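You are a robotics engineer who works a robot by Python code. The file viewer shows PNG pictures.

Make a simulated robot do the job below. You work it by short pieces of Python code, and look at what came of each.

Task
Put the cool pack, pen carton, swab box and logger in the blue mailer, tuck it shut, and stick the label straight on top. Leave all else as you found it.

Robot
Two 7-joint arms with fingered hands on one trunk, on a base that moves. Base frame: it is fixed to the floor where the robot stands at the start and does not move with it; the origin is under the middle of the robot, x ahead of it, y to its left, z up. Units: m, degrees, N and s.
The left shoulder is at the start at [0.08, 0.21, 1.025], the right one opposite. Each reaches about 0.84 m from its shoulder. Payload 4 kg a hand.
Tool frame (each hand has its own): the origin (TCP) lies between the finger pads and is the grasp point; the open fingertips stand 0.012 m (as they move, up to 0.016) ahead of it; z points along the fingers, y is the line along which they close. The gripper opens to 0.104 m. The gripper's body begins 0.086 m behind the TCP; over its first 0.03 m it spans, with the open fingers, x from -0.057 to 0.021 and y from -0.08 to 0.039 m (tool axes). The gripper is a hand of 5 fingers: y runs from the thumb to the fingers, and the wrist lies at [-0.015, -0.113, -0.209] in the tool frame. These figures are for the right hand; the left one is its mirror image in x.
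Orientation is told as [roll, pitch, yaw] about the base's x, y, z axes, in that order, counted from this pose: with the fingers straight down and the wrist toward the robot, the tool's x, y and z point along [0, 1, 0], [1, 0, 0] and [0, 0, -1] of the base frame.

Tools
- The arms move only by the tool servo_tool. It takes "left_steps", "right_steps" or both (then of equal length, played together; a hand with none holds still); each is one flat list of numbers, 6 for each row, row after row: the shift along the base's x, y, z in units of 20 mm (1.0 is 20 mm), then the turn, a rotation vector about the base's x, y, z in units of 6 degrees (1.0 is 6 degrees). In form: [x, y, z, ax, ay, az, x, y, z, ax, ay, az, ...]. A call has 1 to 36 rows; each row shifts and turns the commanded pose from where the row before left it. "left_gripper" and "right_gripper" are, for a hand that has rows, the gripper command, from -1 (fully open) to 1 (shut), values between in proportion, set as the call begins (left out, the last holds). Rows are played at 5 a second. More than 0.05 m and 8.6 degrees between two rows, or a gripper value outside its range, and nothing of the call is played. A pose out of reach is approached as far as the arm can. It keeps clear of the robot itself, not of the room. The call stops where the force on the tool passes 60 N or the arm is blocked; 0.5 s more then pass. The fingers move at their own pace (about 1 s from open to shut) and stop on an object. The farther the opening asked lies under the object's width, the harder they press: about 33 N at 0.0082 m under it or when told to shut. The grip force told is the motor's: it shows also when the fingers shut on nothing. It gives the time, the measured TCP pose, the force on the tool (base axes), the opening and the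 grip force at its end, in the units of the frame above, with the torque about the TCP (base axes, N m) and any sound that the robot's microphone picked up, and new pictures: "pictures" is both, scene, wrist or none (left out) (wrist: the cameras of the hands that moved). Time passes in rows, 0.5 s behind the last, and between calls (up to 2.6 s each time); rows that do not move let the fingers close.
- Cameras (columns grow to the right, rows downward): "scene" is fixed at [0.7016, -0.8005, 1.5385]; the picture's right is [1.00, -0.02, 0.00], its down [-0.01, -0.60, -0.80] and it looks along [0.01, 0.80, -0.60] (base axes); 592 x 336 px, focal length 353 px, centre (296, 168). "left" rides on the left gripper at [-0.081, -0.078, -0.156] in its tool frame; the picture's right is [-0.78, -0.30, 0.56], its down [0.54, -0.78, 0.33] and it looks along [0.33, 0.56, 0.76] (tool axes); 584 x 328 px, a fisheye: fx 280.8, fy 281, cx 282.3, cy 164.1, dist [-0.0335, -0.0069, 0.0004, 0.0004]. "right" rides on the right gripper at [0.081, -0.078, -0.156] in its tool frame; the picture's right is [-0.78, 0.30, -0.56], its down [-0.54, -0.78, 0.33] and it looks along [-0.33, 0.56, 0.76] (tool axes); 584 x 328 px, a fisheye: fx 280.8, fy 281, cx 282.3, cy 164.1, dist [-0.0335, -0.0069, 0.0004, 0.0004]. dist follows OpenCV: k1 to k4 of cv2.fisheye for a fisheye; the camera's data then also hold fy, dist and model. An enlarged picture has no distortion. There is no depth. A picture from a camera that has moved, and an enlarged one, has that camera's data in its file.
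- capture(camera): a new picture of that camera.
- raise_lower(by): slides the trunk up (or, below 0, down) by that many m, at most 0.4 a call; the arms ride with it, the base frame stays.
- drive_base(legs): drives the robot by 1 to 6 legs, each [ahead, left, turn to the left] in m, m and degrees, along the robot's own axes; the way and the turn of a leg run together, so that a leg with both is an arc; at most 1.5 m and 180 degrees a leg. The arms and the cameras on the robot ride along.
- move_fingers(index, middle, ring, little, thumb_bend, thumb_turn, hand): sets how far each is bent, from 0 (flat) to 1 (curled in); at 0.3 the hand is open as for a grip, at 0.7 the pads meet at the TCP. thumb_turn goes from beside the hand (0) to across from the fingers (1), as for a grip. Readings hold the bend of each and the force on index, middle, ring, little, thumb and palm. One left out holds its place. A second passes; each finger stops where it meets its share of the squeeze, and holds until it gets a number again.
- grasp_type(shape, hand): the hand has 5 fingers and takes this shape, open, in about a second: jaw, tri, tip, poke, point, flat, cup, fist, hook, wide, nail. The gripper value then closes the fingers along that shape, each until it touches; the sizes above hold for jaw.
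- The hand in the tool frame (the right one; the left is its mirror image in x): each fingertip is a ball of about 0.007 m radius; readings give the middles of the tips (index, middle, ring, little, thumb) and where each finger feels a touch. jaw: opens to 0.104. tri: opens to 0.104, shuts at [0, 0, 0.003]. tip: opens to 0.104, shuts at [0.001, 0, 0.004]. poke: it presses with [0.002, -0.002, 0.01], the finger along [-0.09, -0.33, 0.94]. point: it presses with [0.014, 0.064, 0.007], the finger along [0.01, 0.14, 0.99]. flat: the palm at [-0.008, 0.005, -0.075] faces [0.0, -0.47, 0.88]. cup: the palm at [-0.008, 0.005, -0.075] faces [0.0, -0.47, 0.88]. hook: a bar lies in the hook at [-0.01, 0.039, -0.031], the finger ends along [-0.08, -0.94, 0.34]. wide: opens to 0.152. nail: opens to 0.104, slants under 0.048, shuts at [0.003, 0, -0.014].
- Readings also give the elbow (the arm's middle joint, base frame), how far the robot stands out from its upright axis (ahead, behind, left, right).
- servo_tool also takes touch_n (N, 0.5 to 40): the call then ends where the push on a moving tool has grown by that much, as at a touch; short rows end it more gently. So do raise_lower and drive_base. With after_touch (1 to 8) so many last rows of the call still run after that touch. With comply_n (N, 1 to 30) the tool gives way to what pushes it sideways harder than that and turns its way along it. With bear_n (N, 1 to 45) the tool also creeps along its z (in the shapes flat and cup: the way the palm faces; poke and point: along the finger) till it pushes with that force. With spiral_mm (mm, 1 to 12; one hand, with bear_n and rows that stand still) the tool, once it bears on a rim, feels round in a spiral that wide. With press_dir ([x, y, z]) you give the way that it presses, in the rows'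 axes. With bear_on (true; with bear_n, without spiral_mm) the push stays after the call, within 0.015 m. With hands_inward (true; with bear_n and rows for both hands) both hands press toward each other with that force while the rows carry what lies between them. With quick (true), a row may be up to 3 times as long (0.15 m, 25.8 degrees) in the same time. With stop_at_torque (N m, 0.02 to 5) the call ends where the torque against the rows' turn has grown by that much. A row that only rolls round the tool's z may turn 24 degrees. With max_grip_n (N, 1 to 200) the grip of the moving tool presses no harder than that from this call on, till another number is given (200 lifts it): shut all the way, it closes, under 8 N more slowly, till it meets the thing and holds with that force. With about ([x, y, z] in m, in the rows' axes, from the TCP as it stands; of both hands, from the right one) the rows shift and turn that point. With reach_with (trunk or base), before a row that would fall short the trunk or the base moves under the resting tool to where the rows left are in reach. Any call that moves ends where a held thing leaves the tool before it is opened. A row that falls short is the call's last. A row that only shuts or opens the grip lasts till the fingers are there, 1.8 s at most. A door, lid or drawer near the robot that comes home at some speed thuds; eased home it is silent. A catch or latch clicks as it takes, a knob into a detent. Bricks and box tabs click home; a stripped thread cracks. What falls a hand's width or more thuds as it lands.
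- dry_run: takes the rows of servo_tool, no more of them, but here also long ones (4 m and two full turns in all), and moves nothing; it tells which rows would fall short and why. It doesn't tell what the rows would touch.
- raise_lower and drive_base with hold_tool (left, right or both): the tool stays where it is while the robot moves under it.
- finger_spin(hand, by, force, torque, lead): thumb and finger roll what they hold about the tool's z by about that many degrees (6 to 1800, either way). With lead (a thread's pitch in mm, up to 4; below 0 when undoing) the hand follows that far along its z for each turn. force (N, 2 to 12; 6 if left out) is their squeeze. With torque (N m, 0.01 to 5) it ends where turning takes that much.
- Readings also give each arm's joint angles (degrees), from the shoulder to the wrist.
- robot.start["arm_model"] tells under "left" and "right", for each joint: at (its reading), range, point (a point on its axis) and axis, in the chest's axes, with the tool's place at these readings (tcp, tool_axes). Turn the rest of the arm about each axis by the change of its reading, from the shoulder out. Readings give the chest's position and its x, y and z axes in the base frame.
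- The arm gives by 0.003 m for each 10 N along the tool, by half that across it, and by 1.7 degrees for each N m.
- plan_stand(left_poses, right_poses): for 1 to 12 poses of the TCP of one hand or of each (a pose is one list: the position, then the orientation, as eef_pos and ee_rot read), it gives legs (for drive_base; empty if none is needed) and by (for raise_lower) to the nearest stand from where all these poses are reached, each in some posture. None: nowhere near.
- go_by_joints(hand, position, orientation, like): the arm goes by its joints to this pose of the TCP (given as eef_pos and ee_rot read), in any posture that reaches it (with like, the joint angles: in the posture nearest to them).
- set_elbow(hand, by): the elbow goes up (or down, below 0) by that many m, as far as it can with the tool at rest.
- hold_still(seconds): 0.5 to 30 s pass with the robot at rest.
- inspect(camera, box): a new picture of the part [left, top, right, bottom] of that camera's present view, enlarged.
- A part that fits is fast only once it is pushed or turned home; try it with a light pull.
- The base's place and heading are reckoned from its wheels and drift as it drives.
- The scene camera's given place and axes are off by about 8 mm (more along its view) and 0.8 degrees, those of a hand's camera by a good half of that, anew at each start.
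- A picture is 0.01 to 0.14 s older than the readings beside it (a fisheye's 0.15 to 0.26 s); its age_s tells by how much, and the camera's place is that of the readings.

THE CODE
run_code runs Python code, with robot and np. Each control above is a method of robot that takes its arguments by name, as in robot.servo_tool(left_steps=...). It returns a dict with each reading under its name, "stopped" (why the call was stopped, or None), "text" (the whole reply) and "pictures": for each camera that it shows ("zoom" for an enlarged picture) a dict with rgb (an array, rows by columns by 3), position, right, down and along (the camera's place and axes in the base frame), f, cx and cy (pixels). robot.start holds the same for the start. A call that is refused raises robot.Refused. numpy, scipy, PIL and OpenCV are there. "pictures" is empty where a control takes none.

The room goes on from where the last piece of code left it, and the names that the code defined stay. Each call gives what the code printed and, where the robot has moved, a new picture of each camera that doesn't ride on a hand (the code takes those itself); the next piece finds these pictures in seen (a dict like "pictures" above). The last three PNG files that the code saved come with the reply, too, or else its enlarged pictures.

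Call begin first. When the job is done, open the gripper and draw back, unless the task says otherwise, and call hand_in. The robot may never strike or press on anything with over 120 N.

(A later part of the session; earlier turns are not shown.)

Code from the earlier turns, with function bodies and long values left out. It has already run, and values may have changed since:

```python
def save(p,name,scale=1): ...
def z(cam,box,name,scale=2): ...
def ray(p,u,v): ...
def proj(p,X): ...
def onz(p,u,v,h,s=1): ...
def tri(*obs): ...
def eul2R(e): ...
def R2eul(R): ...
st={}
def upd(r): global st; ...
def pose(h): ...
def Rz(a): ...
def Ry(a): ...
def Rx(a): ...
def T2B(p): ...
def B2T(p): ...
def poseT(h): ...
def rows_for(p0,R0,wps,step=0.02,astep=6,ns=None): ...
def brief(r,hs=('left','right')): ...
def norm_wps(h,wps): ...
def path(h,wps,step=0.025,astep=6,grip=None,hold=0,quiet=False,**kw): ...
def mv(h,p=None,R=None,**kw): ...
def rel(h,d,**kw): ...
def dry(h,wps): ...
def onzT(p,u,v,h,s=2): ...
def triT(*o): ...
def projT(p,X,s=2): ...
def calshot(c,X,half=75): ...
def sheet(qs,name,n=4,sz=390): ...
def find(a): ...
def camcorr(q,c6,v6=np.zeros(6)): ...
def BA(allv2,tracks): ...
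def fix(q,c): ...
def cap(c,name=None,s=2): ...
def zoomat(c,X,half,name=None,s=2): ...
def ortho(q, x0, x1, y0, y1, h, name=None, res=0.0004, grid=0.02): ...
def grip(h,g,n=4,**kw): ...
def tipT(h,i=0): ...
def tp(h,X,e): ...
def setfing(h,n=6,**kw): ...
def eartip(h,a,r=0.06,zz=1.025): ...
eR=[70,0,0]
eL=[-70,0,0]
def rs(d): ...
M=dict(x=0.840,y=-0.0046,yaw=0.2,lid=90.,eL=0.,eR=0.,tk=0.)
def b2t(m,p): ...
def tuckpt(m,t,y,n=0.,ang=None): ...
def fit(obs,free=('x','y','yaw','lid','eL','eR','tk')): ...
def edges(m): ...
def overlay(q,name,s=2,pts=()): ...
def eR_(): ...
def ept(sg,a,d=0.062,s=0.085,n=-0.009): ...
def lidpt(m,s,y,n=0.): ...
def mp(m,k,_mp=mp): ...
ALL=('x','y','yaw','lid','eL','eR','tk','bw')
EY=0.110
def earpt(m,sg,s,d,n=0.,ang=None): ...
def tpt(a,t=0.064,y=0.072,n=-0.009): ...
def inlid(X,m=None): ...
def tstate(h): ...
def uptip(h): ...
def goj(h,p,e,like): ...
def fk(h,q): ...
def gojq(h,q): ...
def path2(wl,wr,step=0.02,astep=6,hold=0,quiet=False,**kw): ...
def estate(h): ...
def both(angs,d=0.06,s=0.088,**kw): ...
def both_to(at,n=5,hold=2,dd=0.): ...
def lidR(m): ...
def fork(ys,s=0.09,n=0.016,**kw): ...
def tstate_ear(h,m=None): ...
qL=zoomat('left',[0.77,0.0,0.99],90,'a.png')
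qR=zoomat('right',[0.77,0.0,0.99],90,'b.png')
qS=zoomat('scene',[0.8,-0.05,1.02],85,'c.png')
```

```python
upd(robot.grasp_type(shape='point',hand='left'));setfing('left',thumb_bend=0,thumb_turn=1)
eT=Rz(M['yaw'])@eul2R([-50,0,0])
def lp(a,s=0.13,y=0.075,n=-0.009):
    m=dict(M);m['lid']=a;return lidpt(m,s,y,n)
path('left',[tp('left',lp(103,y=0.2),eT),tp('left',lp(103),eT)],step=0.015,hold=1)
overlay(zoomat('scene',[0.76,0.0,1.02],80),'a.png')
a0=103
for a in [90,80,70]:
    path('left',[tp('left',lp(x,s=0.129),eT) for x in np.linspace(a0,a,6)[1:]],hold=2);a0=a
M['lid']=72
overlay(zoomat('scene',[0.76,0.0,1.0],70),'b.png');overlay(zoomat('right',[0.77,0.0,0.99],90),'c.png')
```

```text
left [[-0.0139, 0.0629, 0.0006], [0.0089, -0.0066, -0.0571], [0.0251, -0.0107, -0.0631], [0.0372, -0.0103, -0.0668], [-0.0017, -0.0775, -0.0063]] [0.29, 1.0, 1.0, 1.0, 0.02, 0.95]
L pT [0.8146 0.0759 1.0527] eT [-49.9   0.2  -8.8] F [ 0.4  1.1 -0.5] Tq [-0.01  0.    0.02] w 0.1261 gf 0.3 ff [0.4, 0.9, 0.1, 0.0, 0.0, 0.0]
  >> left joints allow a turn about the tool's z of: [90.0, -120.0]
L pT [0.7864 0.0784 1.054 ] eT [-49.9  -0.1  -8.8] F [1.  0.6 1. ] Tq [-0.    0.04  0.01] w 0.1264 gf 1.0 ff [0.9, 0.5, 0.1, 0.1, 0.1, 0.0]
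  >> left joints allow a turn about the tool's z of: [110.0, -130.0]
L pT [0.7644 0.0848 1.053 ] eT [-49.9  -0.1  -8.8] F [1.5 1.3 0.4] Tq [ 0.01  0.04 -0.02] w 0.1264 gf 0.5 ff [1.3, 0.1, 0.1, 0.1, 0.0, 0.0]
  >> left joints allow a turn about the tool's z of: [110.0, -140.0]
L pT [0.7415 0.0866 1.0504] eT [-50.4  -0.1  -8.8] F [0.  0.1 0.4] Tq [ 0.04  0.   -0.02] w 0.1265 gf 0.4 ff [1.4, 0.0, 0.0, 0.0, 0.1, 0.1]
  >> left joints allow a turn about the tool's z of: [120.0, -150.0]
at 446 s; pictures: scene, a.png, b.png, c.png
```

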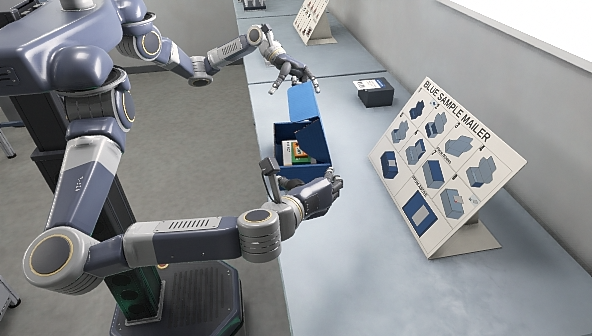

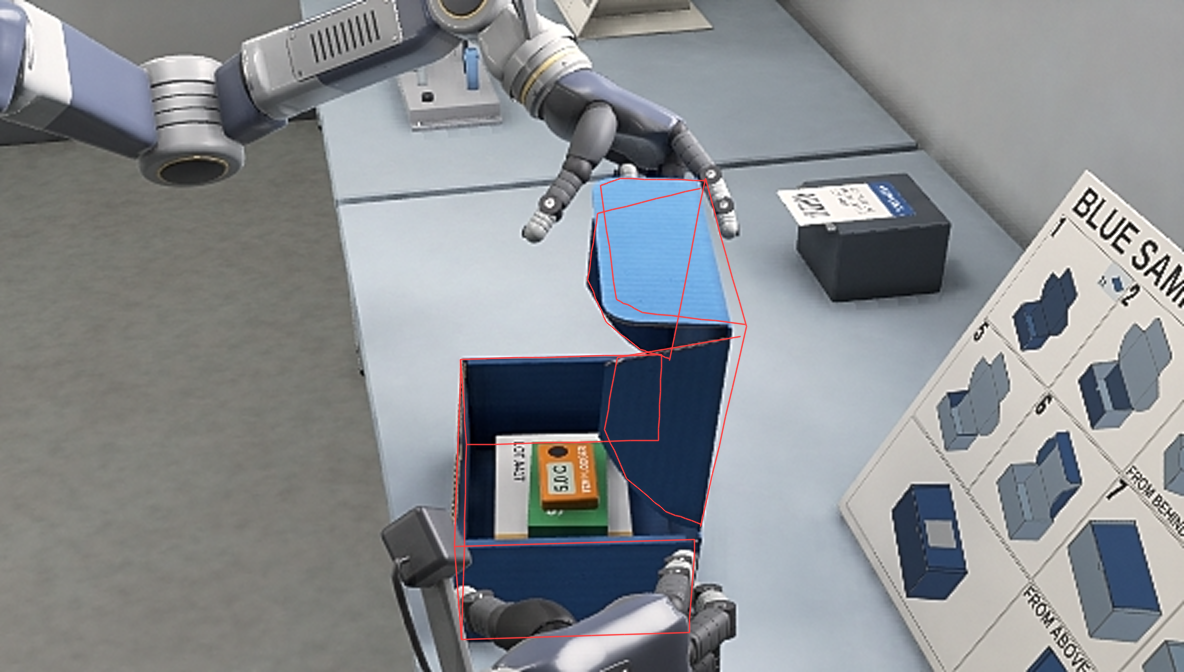

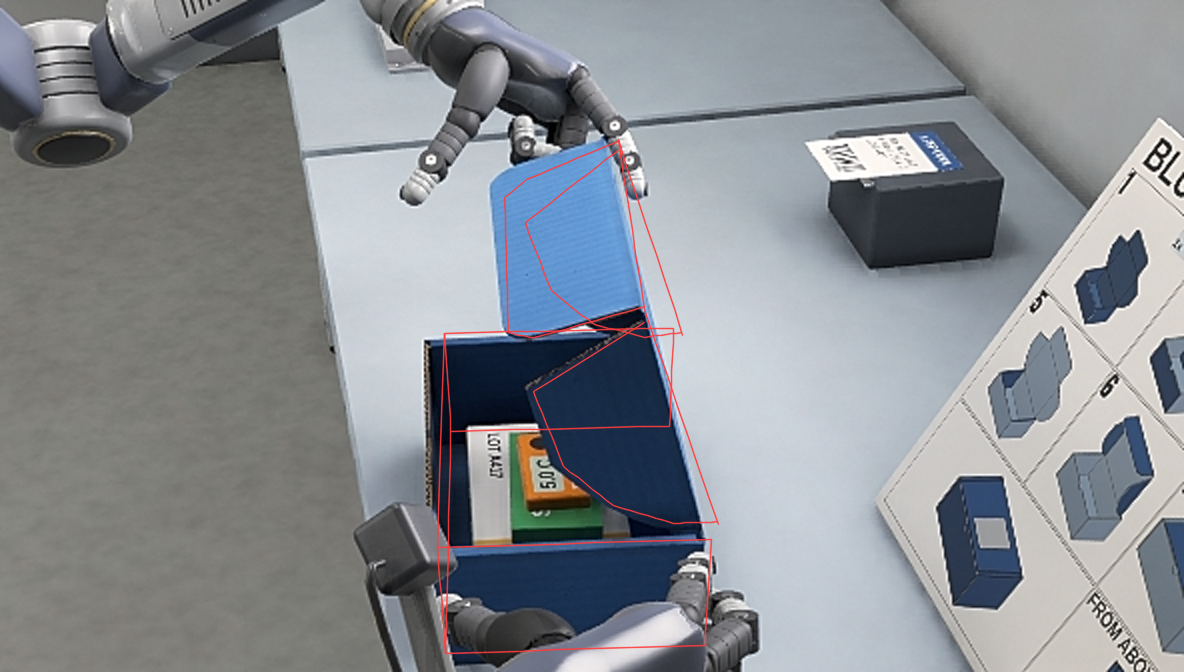

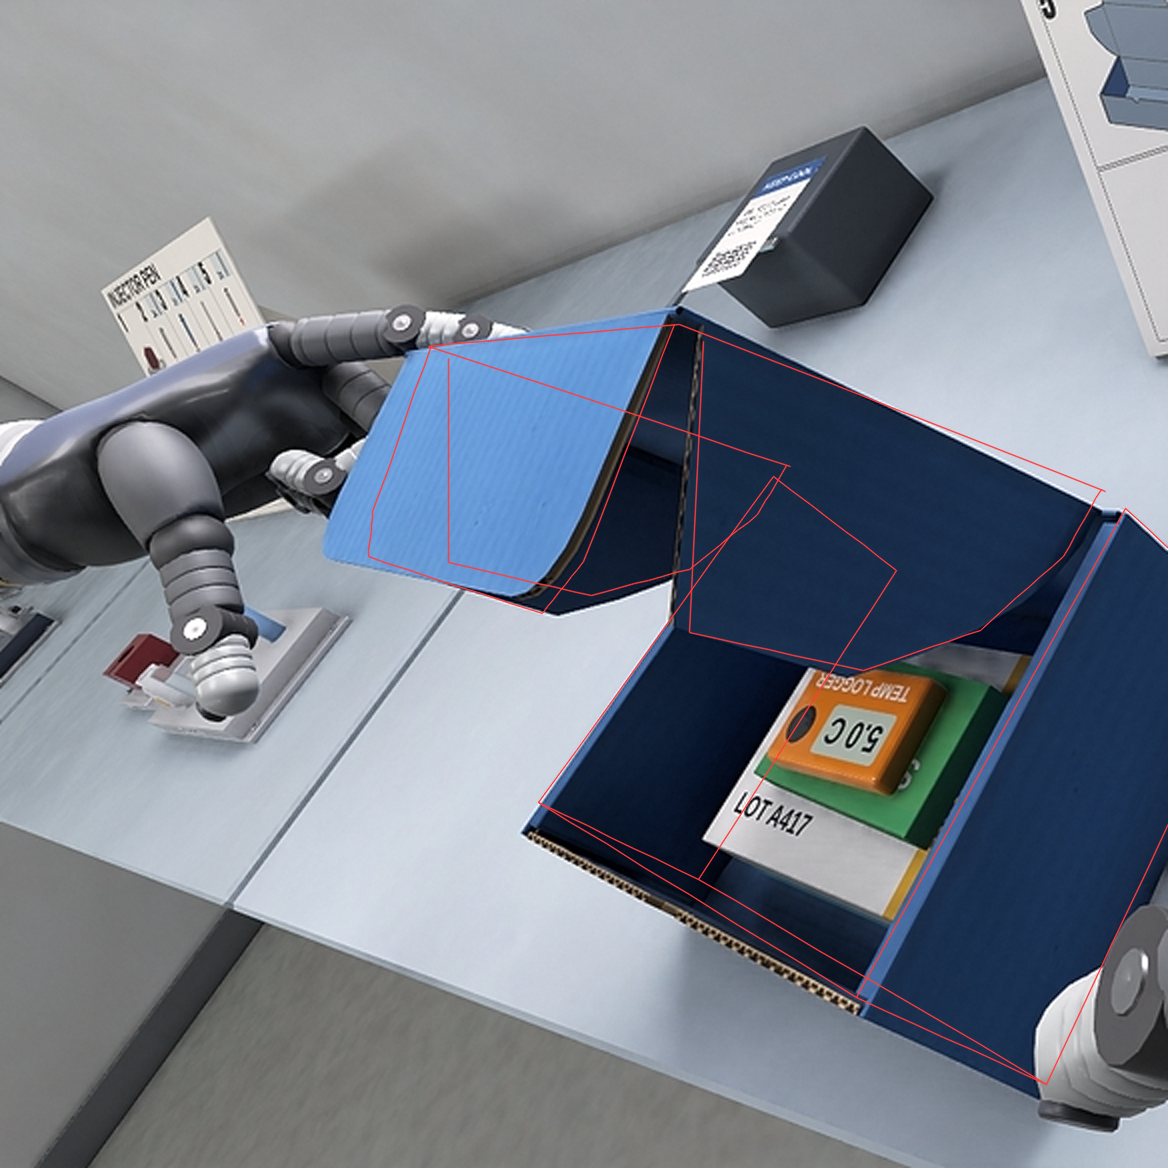

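```python
path('left',[tp('left',lp(x),eT) for x in [78,86,94,100]]+[tp('left',lp(100,y=0.2)+[0,0,0.02],eT),([0.74,0.29,1.06],eL)],hold=1)
r=upd(robot.drive_base(legs=[[-0.12,0.0,0]],hold_tool='both')); brief(r); print(B2T(st['chest position']),st['left_joint angles'],st['right_joint angles'])
qL=zoomat('left',[0.76,0.0,0.98],90,'a.png');qR=zoomat('right',[0.76,0.0,0.98],90,'b.png');qS=zoomat('scene',[0.8,-0.05,1.02],85,'c.png')
```

```text
L pT [0.7395 0.2903 1.0612] eT [-69.7   0.1  -0.1] F [-0.4 -0.2 -0.5] Tq [ 0.01 -0.02 -0.03] w 0.1263 gf 0.0 ff [0.1, 0.1, 0.1, 0.1, 0.1, 0.0]
  >> left joints allow a turn about the tool's z of: [80.0, -120.0]
L pT [0.7414 0.2912 1.0603] eT [-69.7   0.1  -0.2] F [-0.4  0.1 -0.1] Tq [-0.   -0.01  0.06] w 0.1263 gf 0.1 ff [0.1, 0.0, 0.0, 0.1, 0.1, 0.0]
R pT [ 0.6934 -0.3102  1.0522] eT [70.1  0.3 -0.3] F [-0.5 -0.1 -0.4] Tq [-0.01 -0.03  0.02] w 0.0975 gf 0.1 ff [0.0, 0.1, 0.0, 0.0, 0.0, 0.0]
[ 0.1005 -0.0072  1.2104] [47.3, 63.5, -41.7, 43.8, 107.8, -74.4, 0.8] [65.8, 70.0, -77.4, 58.5, 138.5, -61.5, -3.6]
at 458 s; pictures: scene, a.png, b.png, c.png
```

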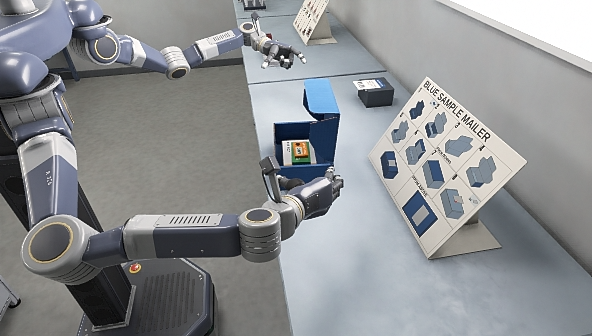

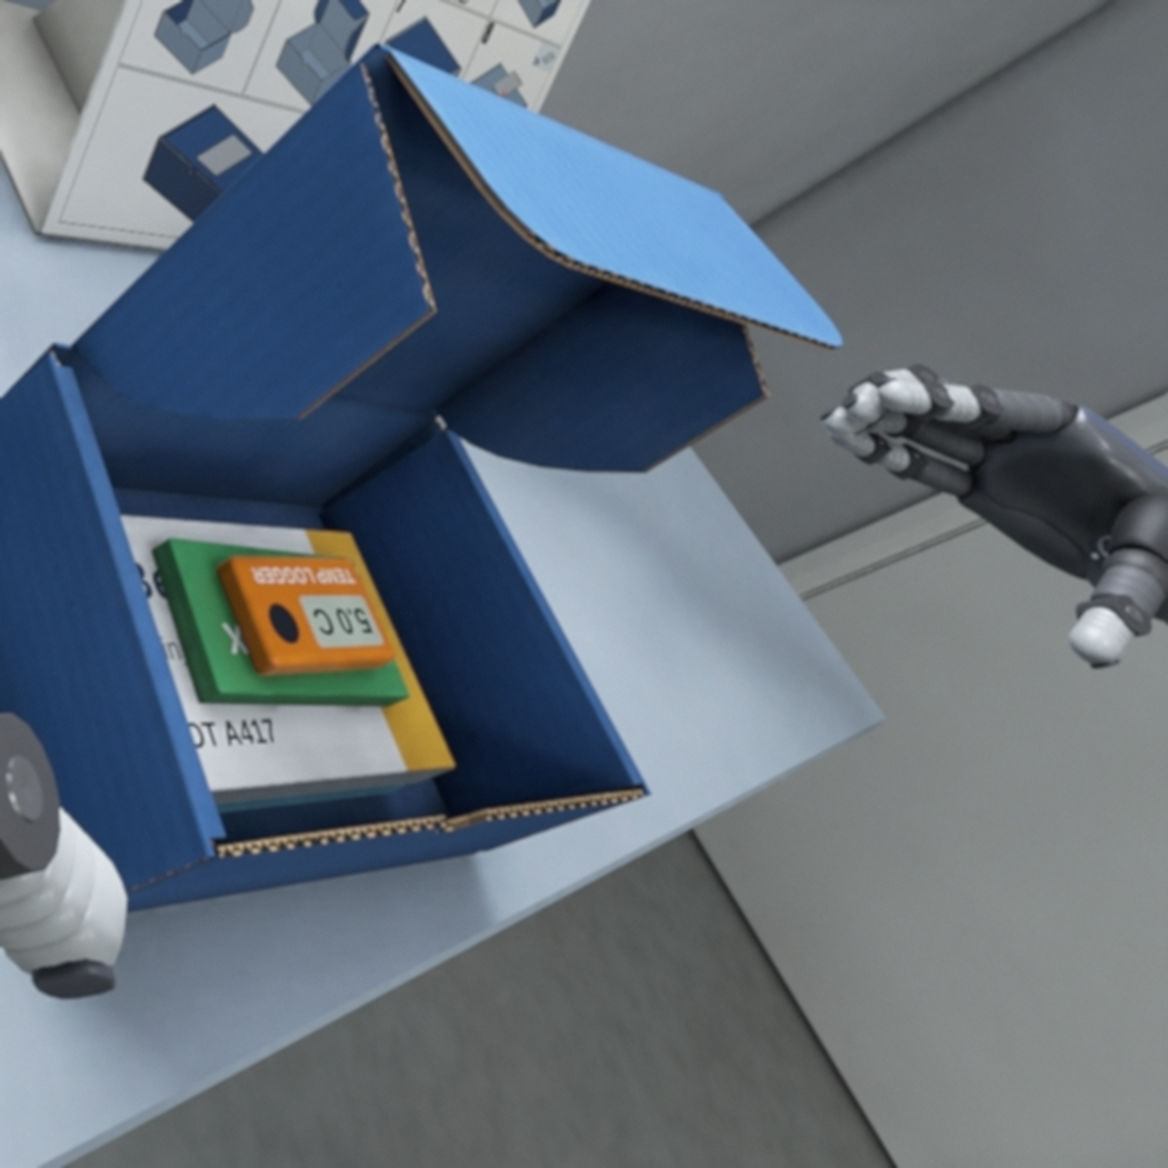

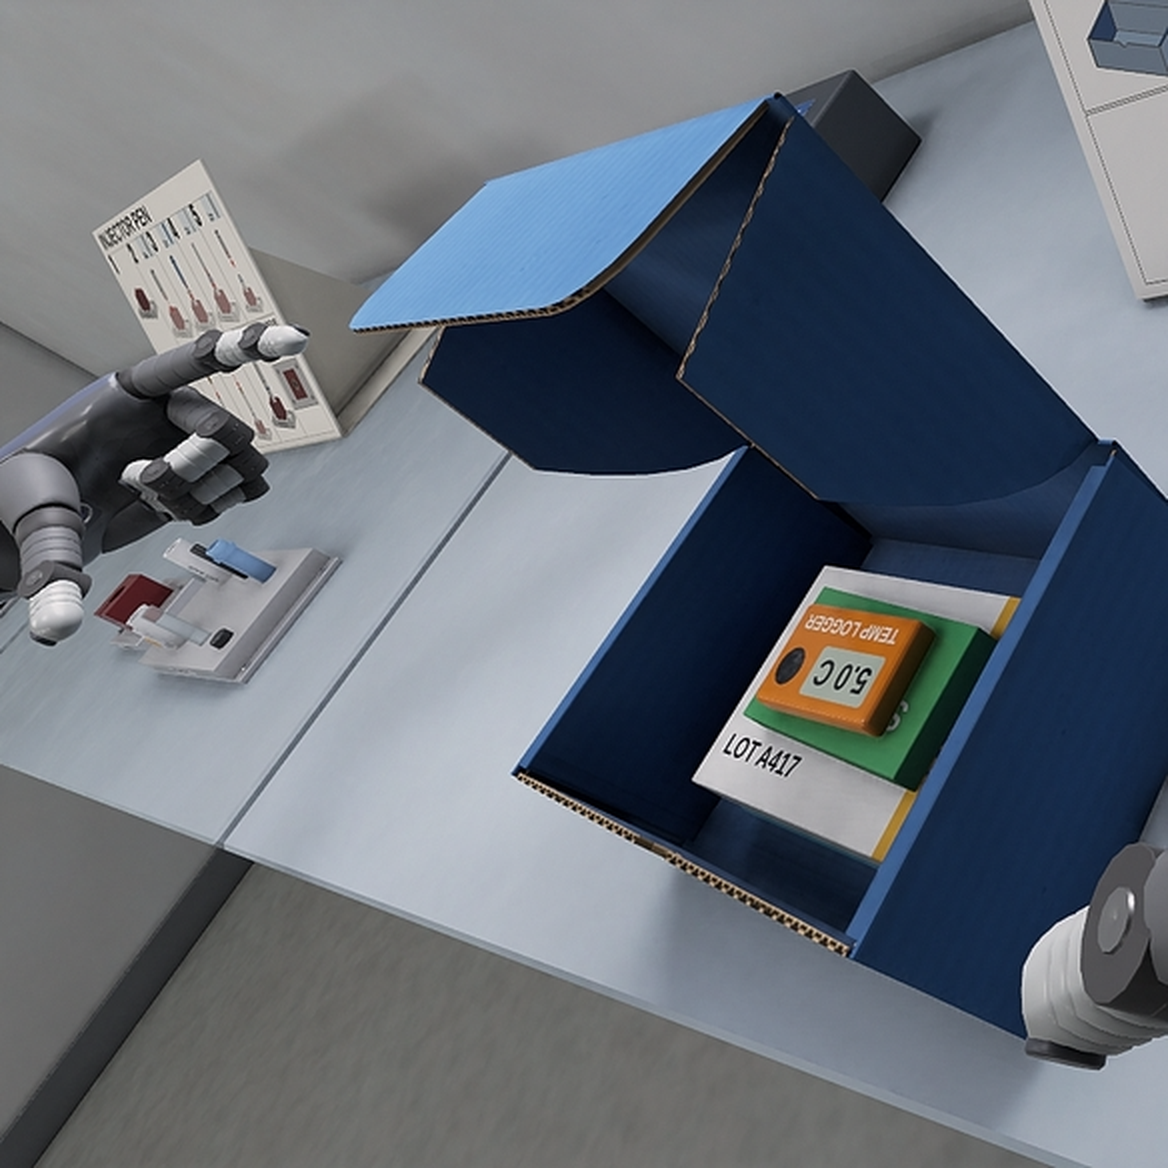

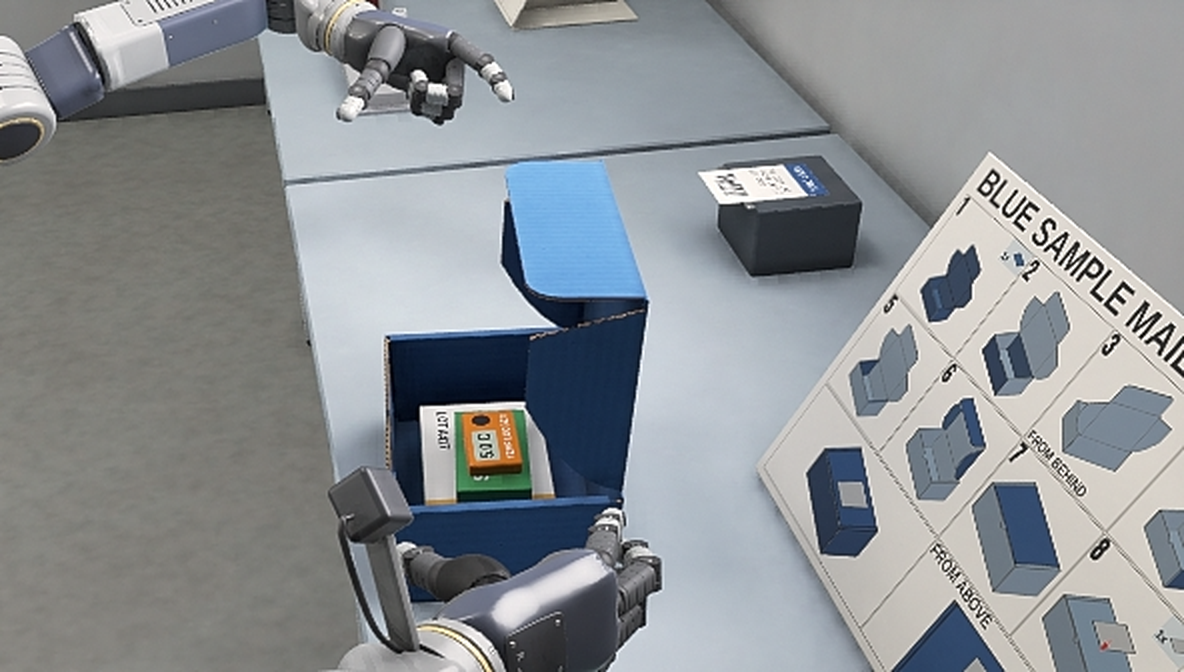

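```python
M['lid']=94
fit([(qL,dict(FLtop=(213,857),FRtop=(651,793),BLtop=(48,354),BRtop=(453,431),lidTL=(382,46),lidTR=(720,195),earLtip=(435,308),earLtip2=(300,418),earRtip=(766,396),earRtip2=(645,470),hL=(74,360),hR=(437,415))),
     (qR,dict(FLtop=(512,773),FRtop=(852,959),BLtop=(740,447),lidTR=(777,95),lidTL=(485,183),earLtip=(421,382),earLtip2=(530,466),earRtip=(680,377),earRtip2=(817,498)))],('x','y','yaw','lid','eL','eR','bw'))
upd(robot.grasp_type(shape='point',hand='right'));setfing('right',index=0.28,thumb_bend=1,thumb_turn=0.7)
eF=eul2R([50,0,-30])
X0=b2t(M,[-0.159-0.02,-0.025,0.912]);print(X0)
wp=[tp('right',[0.62,-0.2,1.0],eF),tp('right',X0+[-0.01,0,0.04],eF),tp('right',X0,eF)]
dry('right',wp)
path('right',wp,hold=2);print(st['right_joint angles'],B2T(st['right_elbow']))
overlay(zoomat('scene',[0.72,0.0,0.98],80),'a.png');overlay(cap('left'),'b.png')
```

```text
{'x': 0.8117, 'y': -0.0104, 'yaw': -6.4, 'lid': 95.1, 'eL': 92.4, 'eR': 96.7, 'tk': 92.0, 'bw': 5.6} rms mm 1.49
right [[0.0056, 0.0605, 0.0023], [-0.0086, -0.0075, -0.058], [-0.0249, -0.0098, -0.0629], [-0.0374, -0.0097, -0.0669], [0.0203, 0.0351, -0.0372]] [0.28, 1.0, 1.0, 1.0, 1.0, 0.84]
[ 0.631  -0.0152  0.912 ]
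every row is in reach
right fingertips at the last pose, as now bent (base frame): [[0.625, 0.083, 0.913], [0.542, 0.056, 0.94], [0.534, 0.044, 0.931], [0.53, 0.034, 0.924], [0.594, 0.073, 0.948]]
R pT [0.5742 0.0126 0.9077] eT [ 50.1  -0.1 -29.9] F [1.  0.1 0.6] Tq [0.   0.02 0.03] w 0.0338 gf 0.0 ff [0.0, 0.0, 0.1, 0.0, 0.0, 0.1]
  >> right joints allow a turn about the tool's z of: [110.0, -20.0]
[18.3, -0.9, -50.7, 110.7, -18.8, -53.3, 82.9] [ 0.1552 -0.2251  0.911 ]
at 470 s; pictures: scene, a.png, b.png
```

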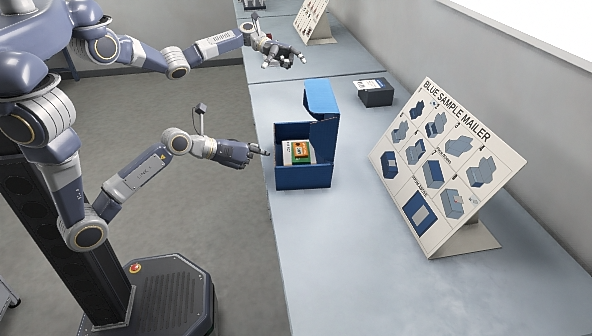

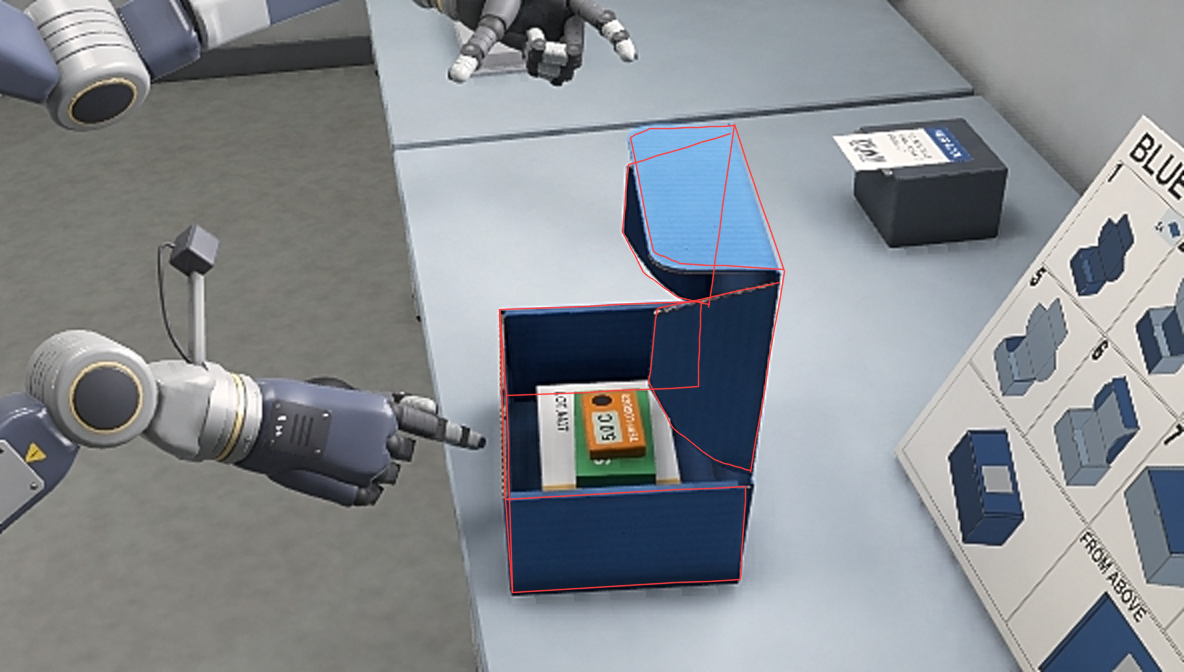

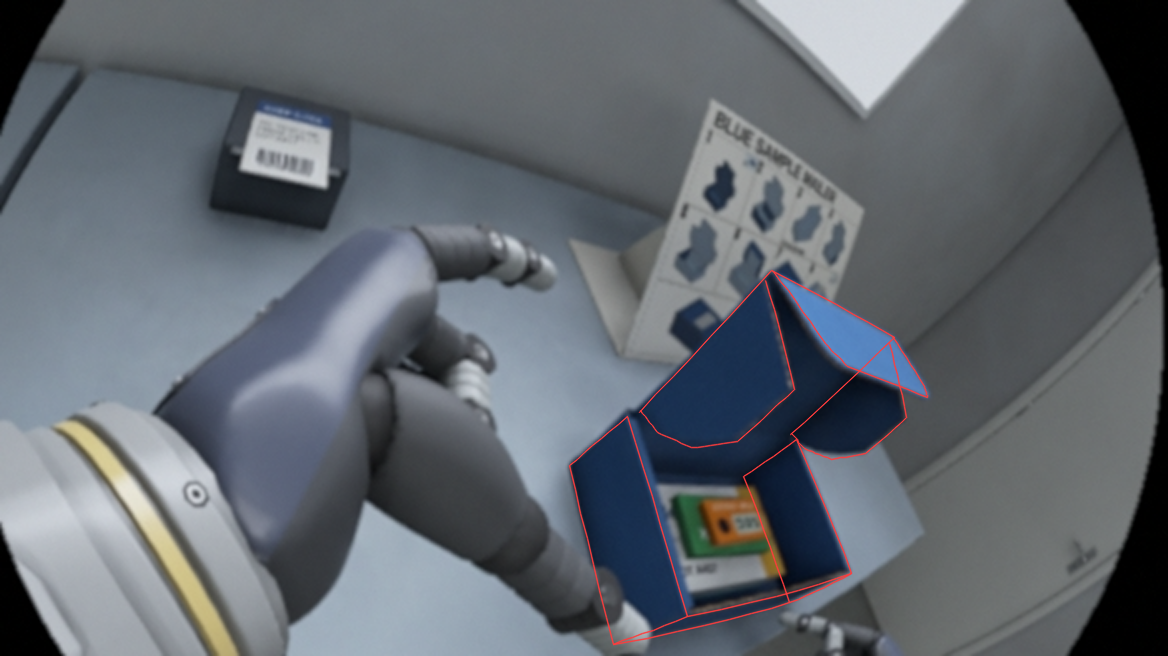

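```python
r=upd(robot.set_elbow(hand='right',by=0.04));brief(r,['right']);print(st['right_joint angles'],B2T(st['right_elbow']))
path('right',[tp('right',X0+[0.042,-0.002,0],eF)],step=0.003,hold=2);print(tipT('right'),st['right_joint angles'])
qL=zoomat('left',[0.77,0.0,0.98],90,'a.png');qS=zoomat('scene',[0.76,-0.02,0.98],70,'c.png')
```

```text
R pT [0.5744 0.0124 0.9079] eT [ 50.1  -0.1 -29.9] F [ 0.5 -1.2  0.4] Tq [-0.03  0.01 -0.03] w 0.0338 gf 0.1 ff [0.0, 0.0, 0.0, 0.0, 0.0, 0.0]
[66.5, -28.4, -79.0, 110.8, -14.7, -45.2, 47.4] [ 0.0995 -0.0891  0.9439]
R pT [0.6182 0.0084 0.9117] eT [ 49.8  -0.2 -30. ] F [ 0.2 -0.2 -0.3] Tq [ 0.02 -0.02  0.  ] w 0.0334 gf 0.2 ff [0.1, 0.1, 0.0, 0.0, 0.0, 0.0]
  >> right joints allow a turn about the tool's z of: [60.0, -30.0]
[ 0.673  -0.0162  0.916 ] [85.3, -28.7, -93.1, 104.3, -12.0, -47.0, 43.1]
at 476 s; pictures: scene, a.png, c.png
```

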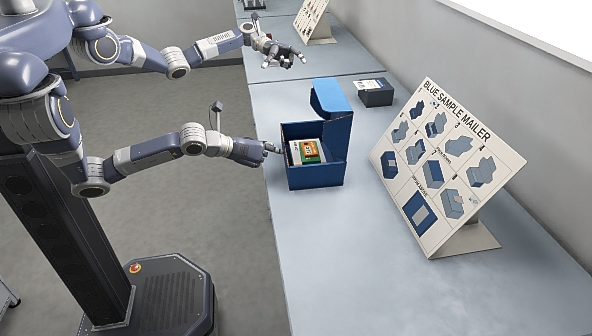

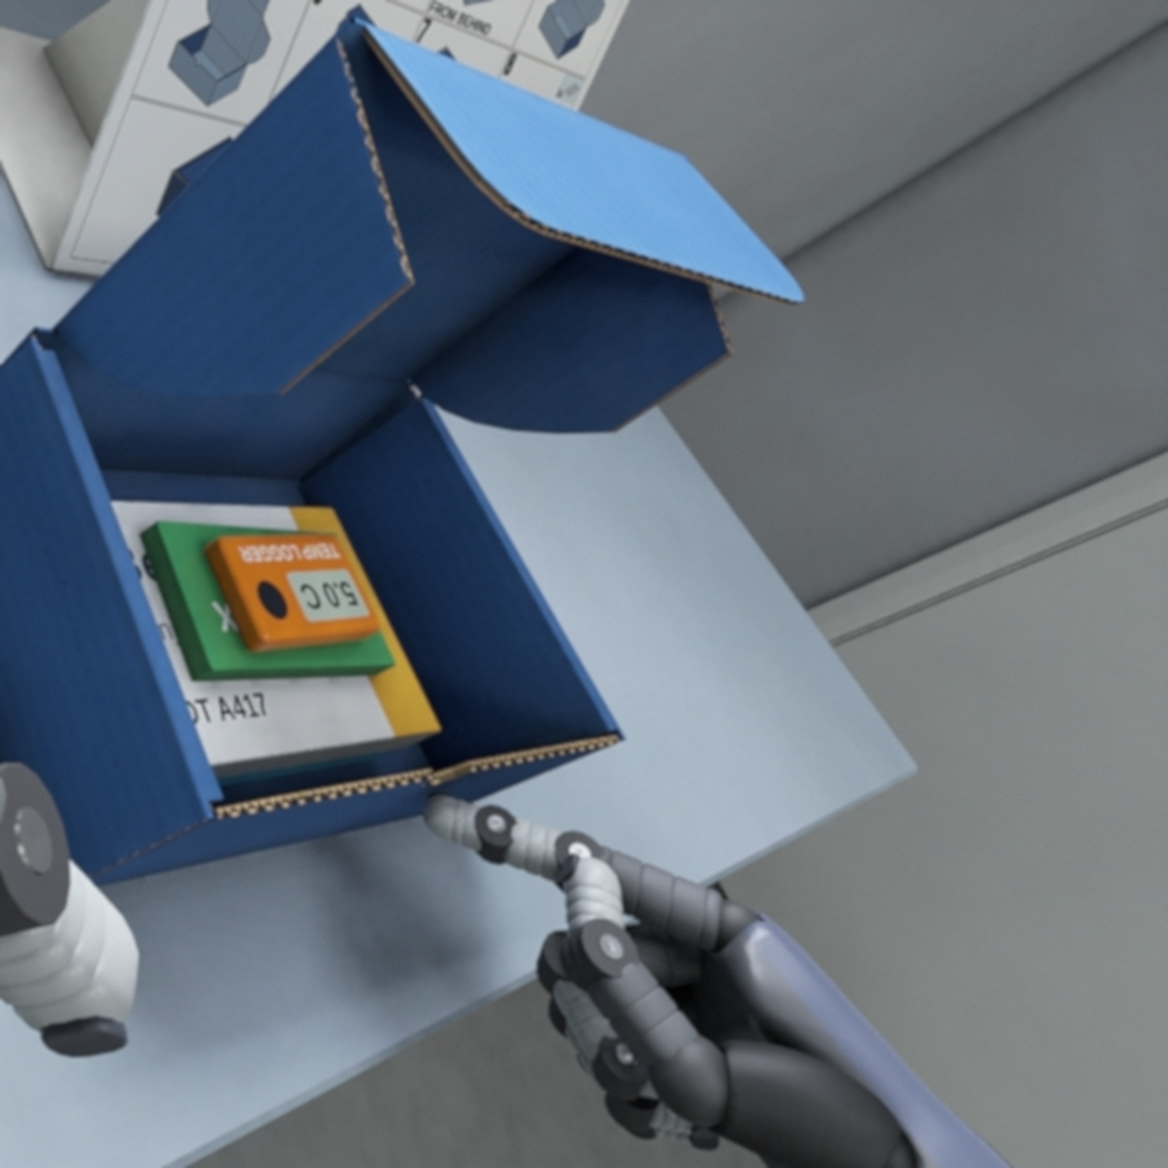

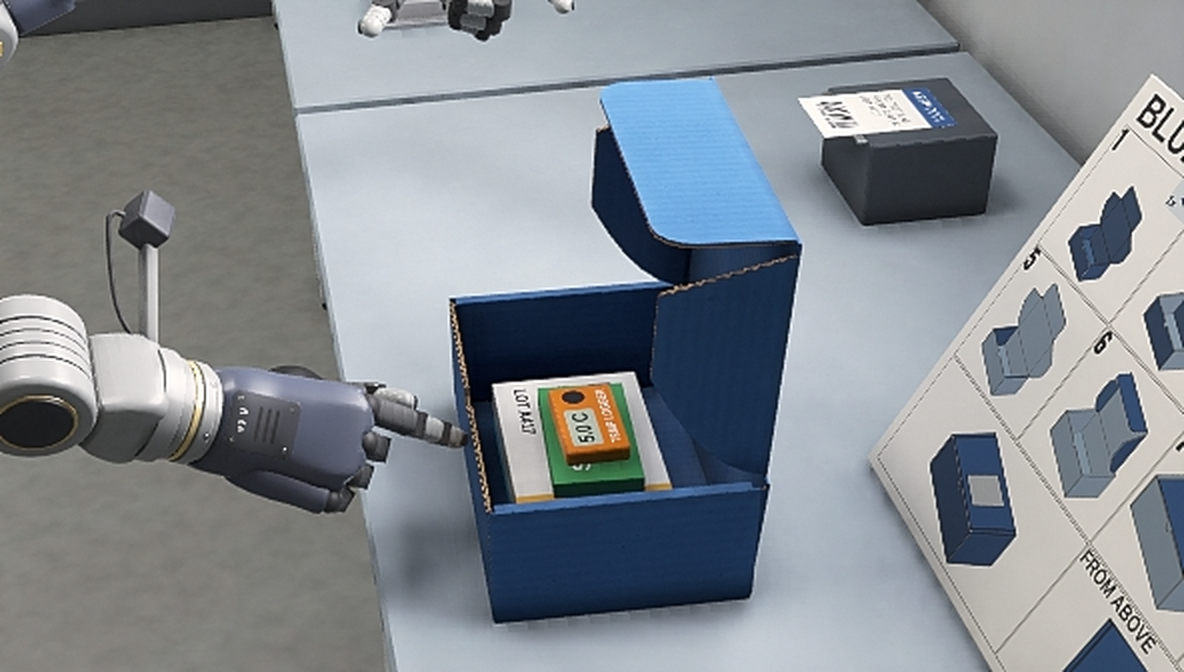

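```python
fit([(qL,dict(FLtop=(211,819),FRtop=(626,739),BLtop=(30,340),BRtop=(428,399),lidTL=(357,8),lidTR=(686,156),earLtip=(410,281),earLtip2=(283,392),earRtip=(731,352),earRtip2=(618,430),hL=(55,343),hR=(412,380))),
     (qS,dict(FLtop=(451,299),FRtop=(489,516),FRbot=(495,622),lidTR=(800,243),earRtip=(657,295)))],('x','y','yaw','lid','eL','eR','bw'))
eT=Rz(M['yaw'])@eul2R([-50,0,0]);uptip('left')
dry('left',[tp('left',lp(103,y=0.2),eT),tp('left',lp(103,y=0.08),eT)])
```

```text
{'x': 0.8423, 'y': -0.0084, 'yaw': -2.8, 'lid': 94.0, 'eL': 91.5, 'eR': 96.3, 'tk': 92.0, 'bw': 5.7} rms mm 1.2
every row is in reach
left fingertips at the last pose, as now bent (base frame): [[0.869, 0.205, 1.06], [0.794, 0.256, 1.079], [0.79, 0.27, 1.071], [0.789, 0.281, 1.064], [0.729, 0.203, 1.055]]
at 476 s; pictures: scene
```

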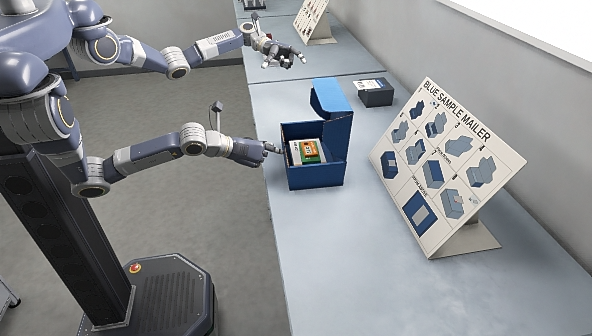

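```python
path('left',[tp('left',lp(101,y=0.2),eT),tp('left',lp(101,y=0.082),eT)],step=0.015,hold=1)
a0=101
for a in [85,72,60,50]:
    if a==72: M['bw']=0
    path('left',[tp('left',lp(x,s=0.129,y=0.082),eT) for x in np.linspace(a0,a,6)[1:]],hold=2);a0=a;print(st['right_finger forces'])
M['lid']=52
overlay(zoomat('scene',[0.76,0.0,0.97],60),'b.png');overlay(cap('left'),'a.png');overlay(cap('right'),'c.png')
```

```text
L pT [0.8236 0.0832 1.0513] eT [-50.2   0.2  -3. ] F [ 0.6  1.  -0.1] Tq [-0.03  0.01  0.  ] w 0.1265 gf 0.1 ff [0.1, 0.0, 0.0, 0.1, 0.0, 0.0]
  >> left joints allow a turn about the tool's z of: [40.0, -70.0]
L pT [0.788  0.0861 1.054 ] eT [-50.   -0.3  -2.9] F [1.4 0.9 0.4] Tq [-0.02  0.   -0.02] w 0.1267 gf 0.8 ff [1.3, 0.0, 0.1, 0.0, 0.0, 0.1]
  >> left joints allow a turn about the tool's z of: [60.0, -80.0]
[0.1, 0.0, 0.1, 0.1, 0.0, 0.1]
L pT [0.7545 0.0854 1.0498] eT [-49.9   0.3  -3. ] F [ 0.7 -0.4  0.6] Tq [ 0.01 -0.02 -0.03] w 0.1269 gf 0.5 ff [1.2, 0.0, 0.1, 0.1, 0.0, 0.0]
  >> left joints allow a turn about the tool's z of: [70.0, -100.0]
[2.0, 0.0, 0.0, 0.1, 0.0, 0.0]
L pT [0.7302 0.0896 1.0404] eT [-50.   -0.3  -3. ] F [2.  0.5 1.3] Tq [-0.01 -0.04  0.03] w 0.1279 gf 0.9 ff [1.8, 0.0, 0.0, 0.0, 0.0, 0.0]
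  >> left joints allow a turn about the tool's z of: [90.0, -120.0]
[2.4, 0.0, 0.0, 0.0, 0.0, 0.0]
L pT [0.7073 0.0884 1.0294] eT [-50.1   0.   -2.8] F [ 1.4 -0.6  1.1] Tq [-0.05 -0.07  0.03] w 0.1289 gf 0.8 ff [2.0, 0.0, 0.1, 0.0, 0.1, 0.0]
  >> left joints allow a turn about the tool's z of: [100.0, -130.0]
[1.2, 0.1, 0.1, 0.1, 0.1, 0.1]
at 488 s; pictures: scene, b.png, a.png, c.png
```

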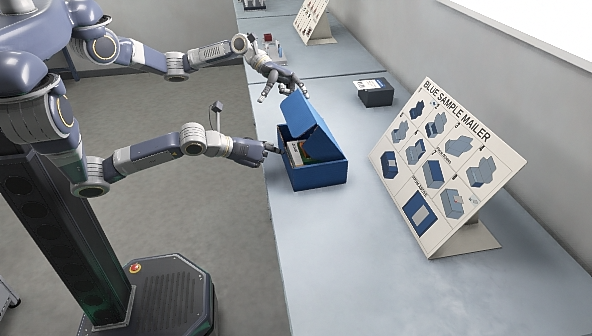

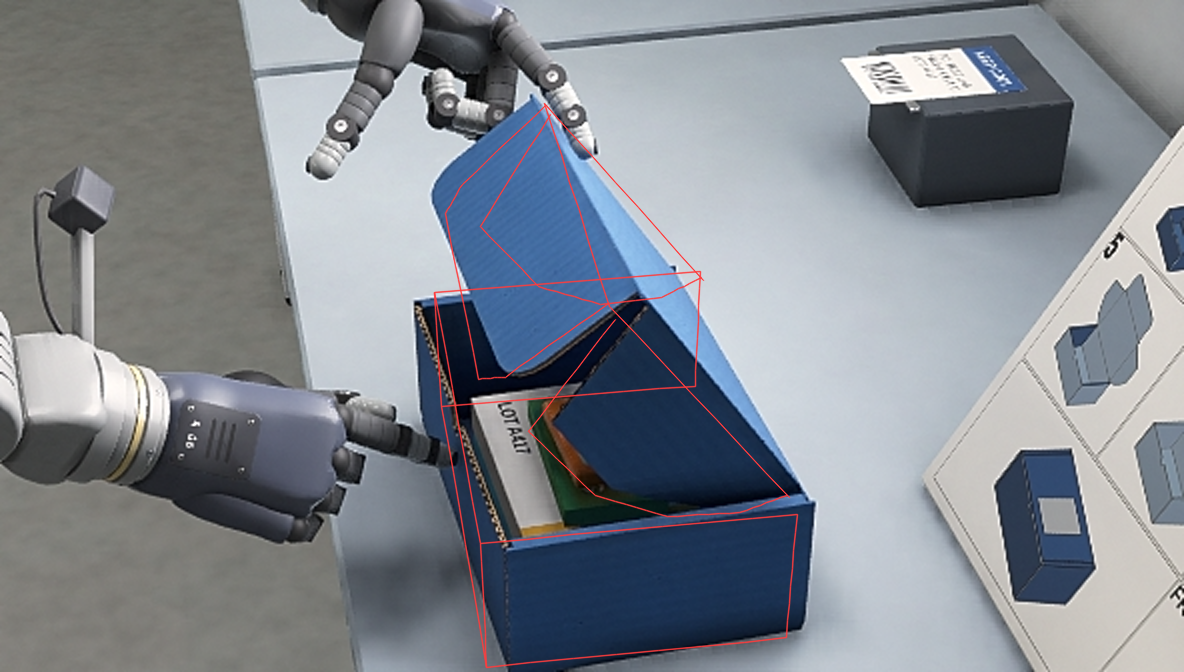

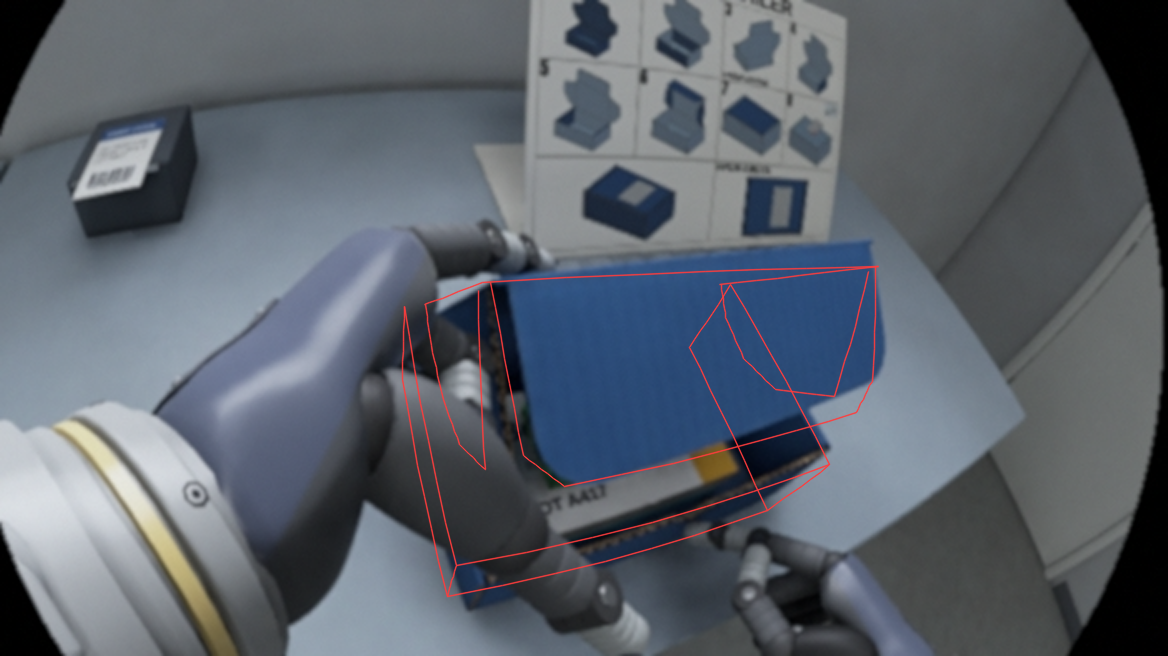

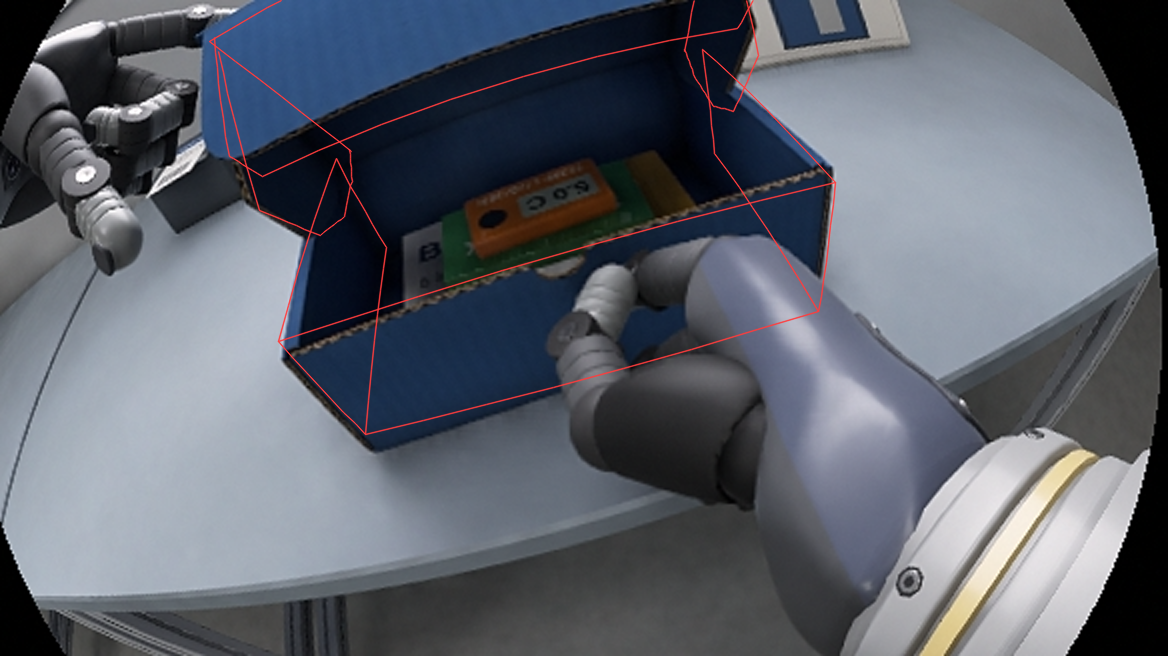

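```python
qS=zoomat('scene',[0.76,0.0,0.97],60);qRf=cap('right');qLf=cap('left')
fit([(qS,dict(FLtop=(415,301),FRtop=(506,551),BRtop=(815,504),BRbot=(803,628),lidTR=(640,293),lidTL=(532,95),earRtip=(556,419))),
     (qRf,dict(FLtop=(283,359),FRtop=(833,168),FLbot=(375,451),earLtip=(246,203))),
     (qLf,dict(lidTR=(872,241),FRtop=(830,449),FLtop=(470,609)))],('x','y','yaw','lid','eL','eR','bw'))
print(inlid(tipT('left')))
overlay(qS,'a.png');overlay(zoomat('right',[0.72,0.05,0.97],100),'b.png')
```

```text
{'x': 0.8403, 'y': 0.0011, 'yaw': 2.9, 'lid': 55.8, 'eL': 90.6, 'eR': 95.1, 'tk': 92.0, 'bw': -1.6} rms mm 2.18
[ 0.1227  0.0786 -0.0078]
at 488 s; pictures: a.png, b.png
```

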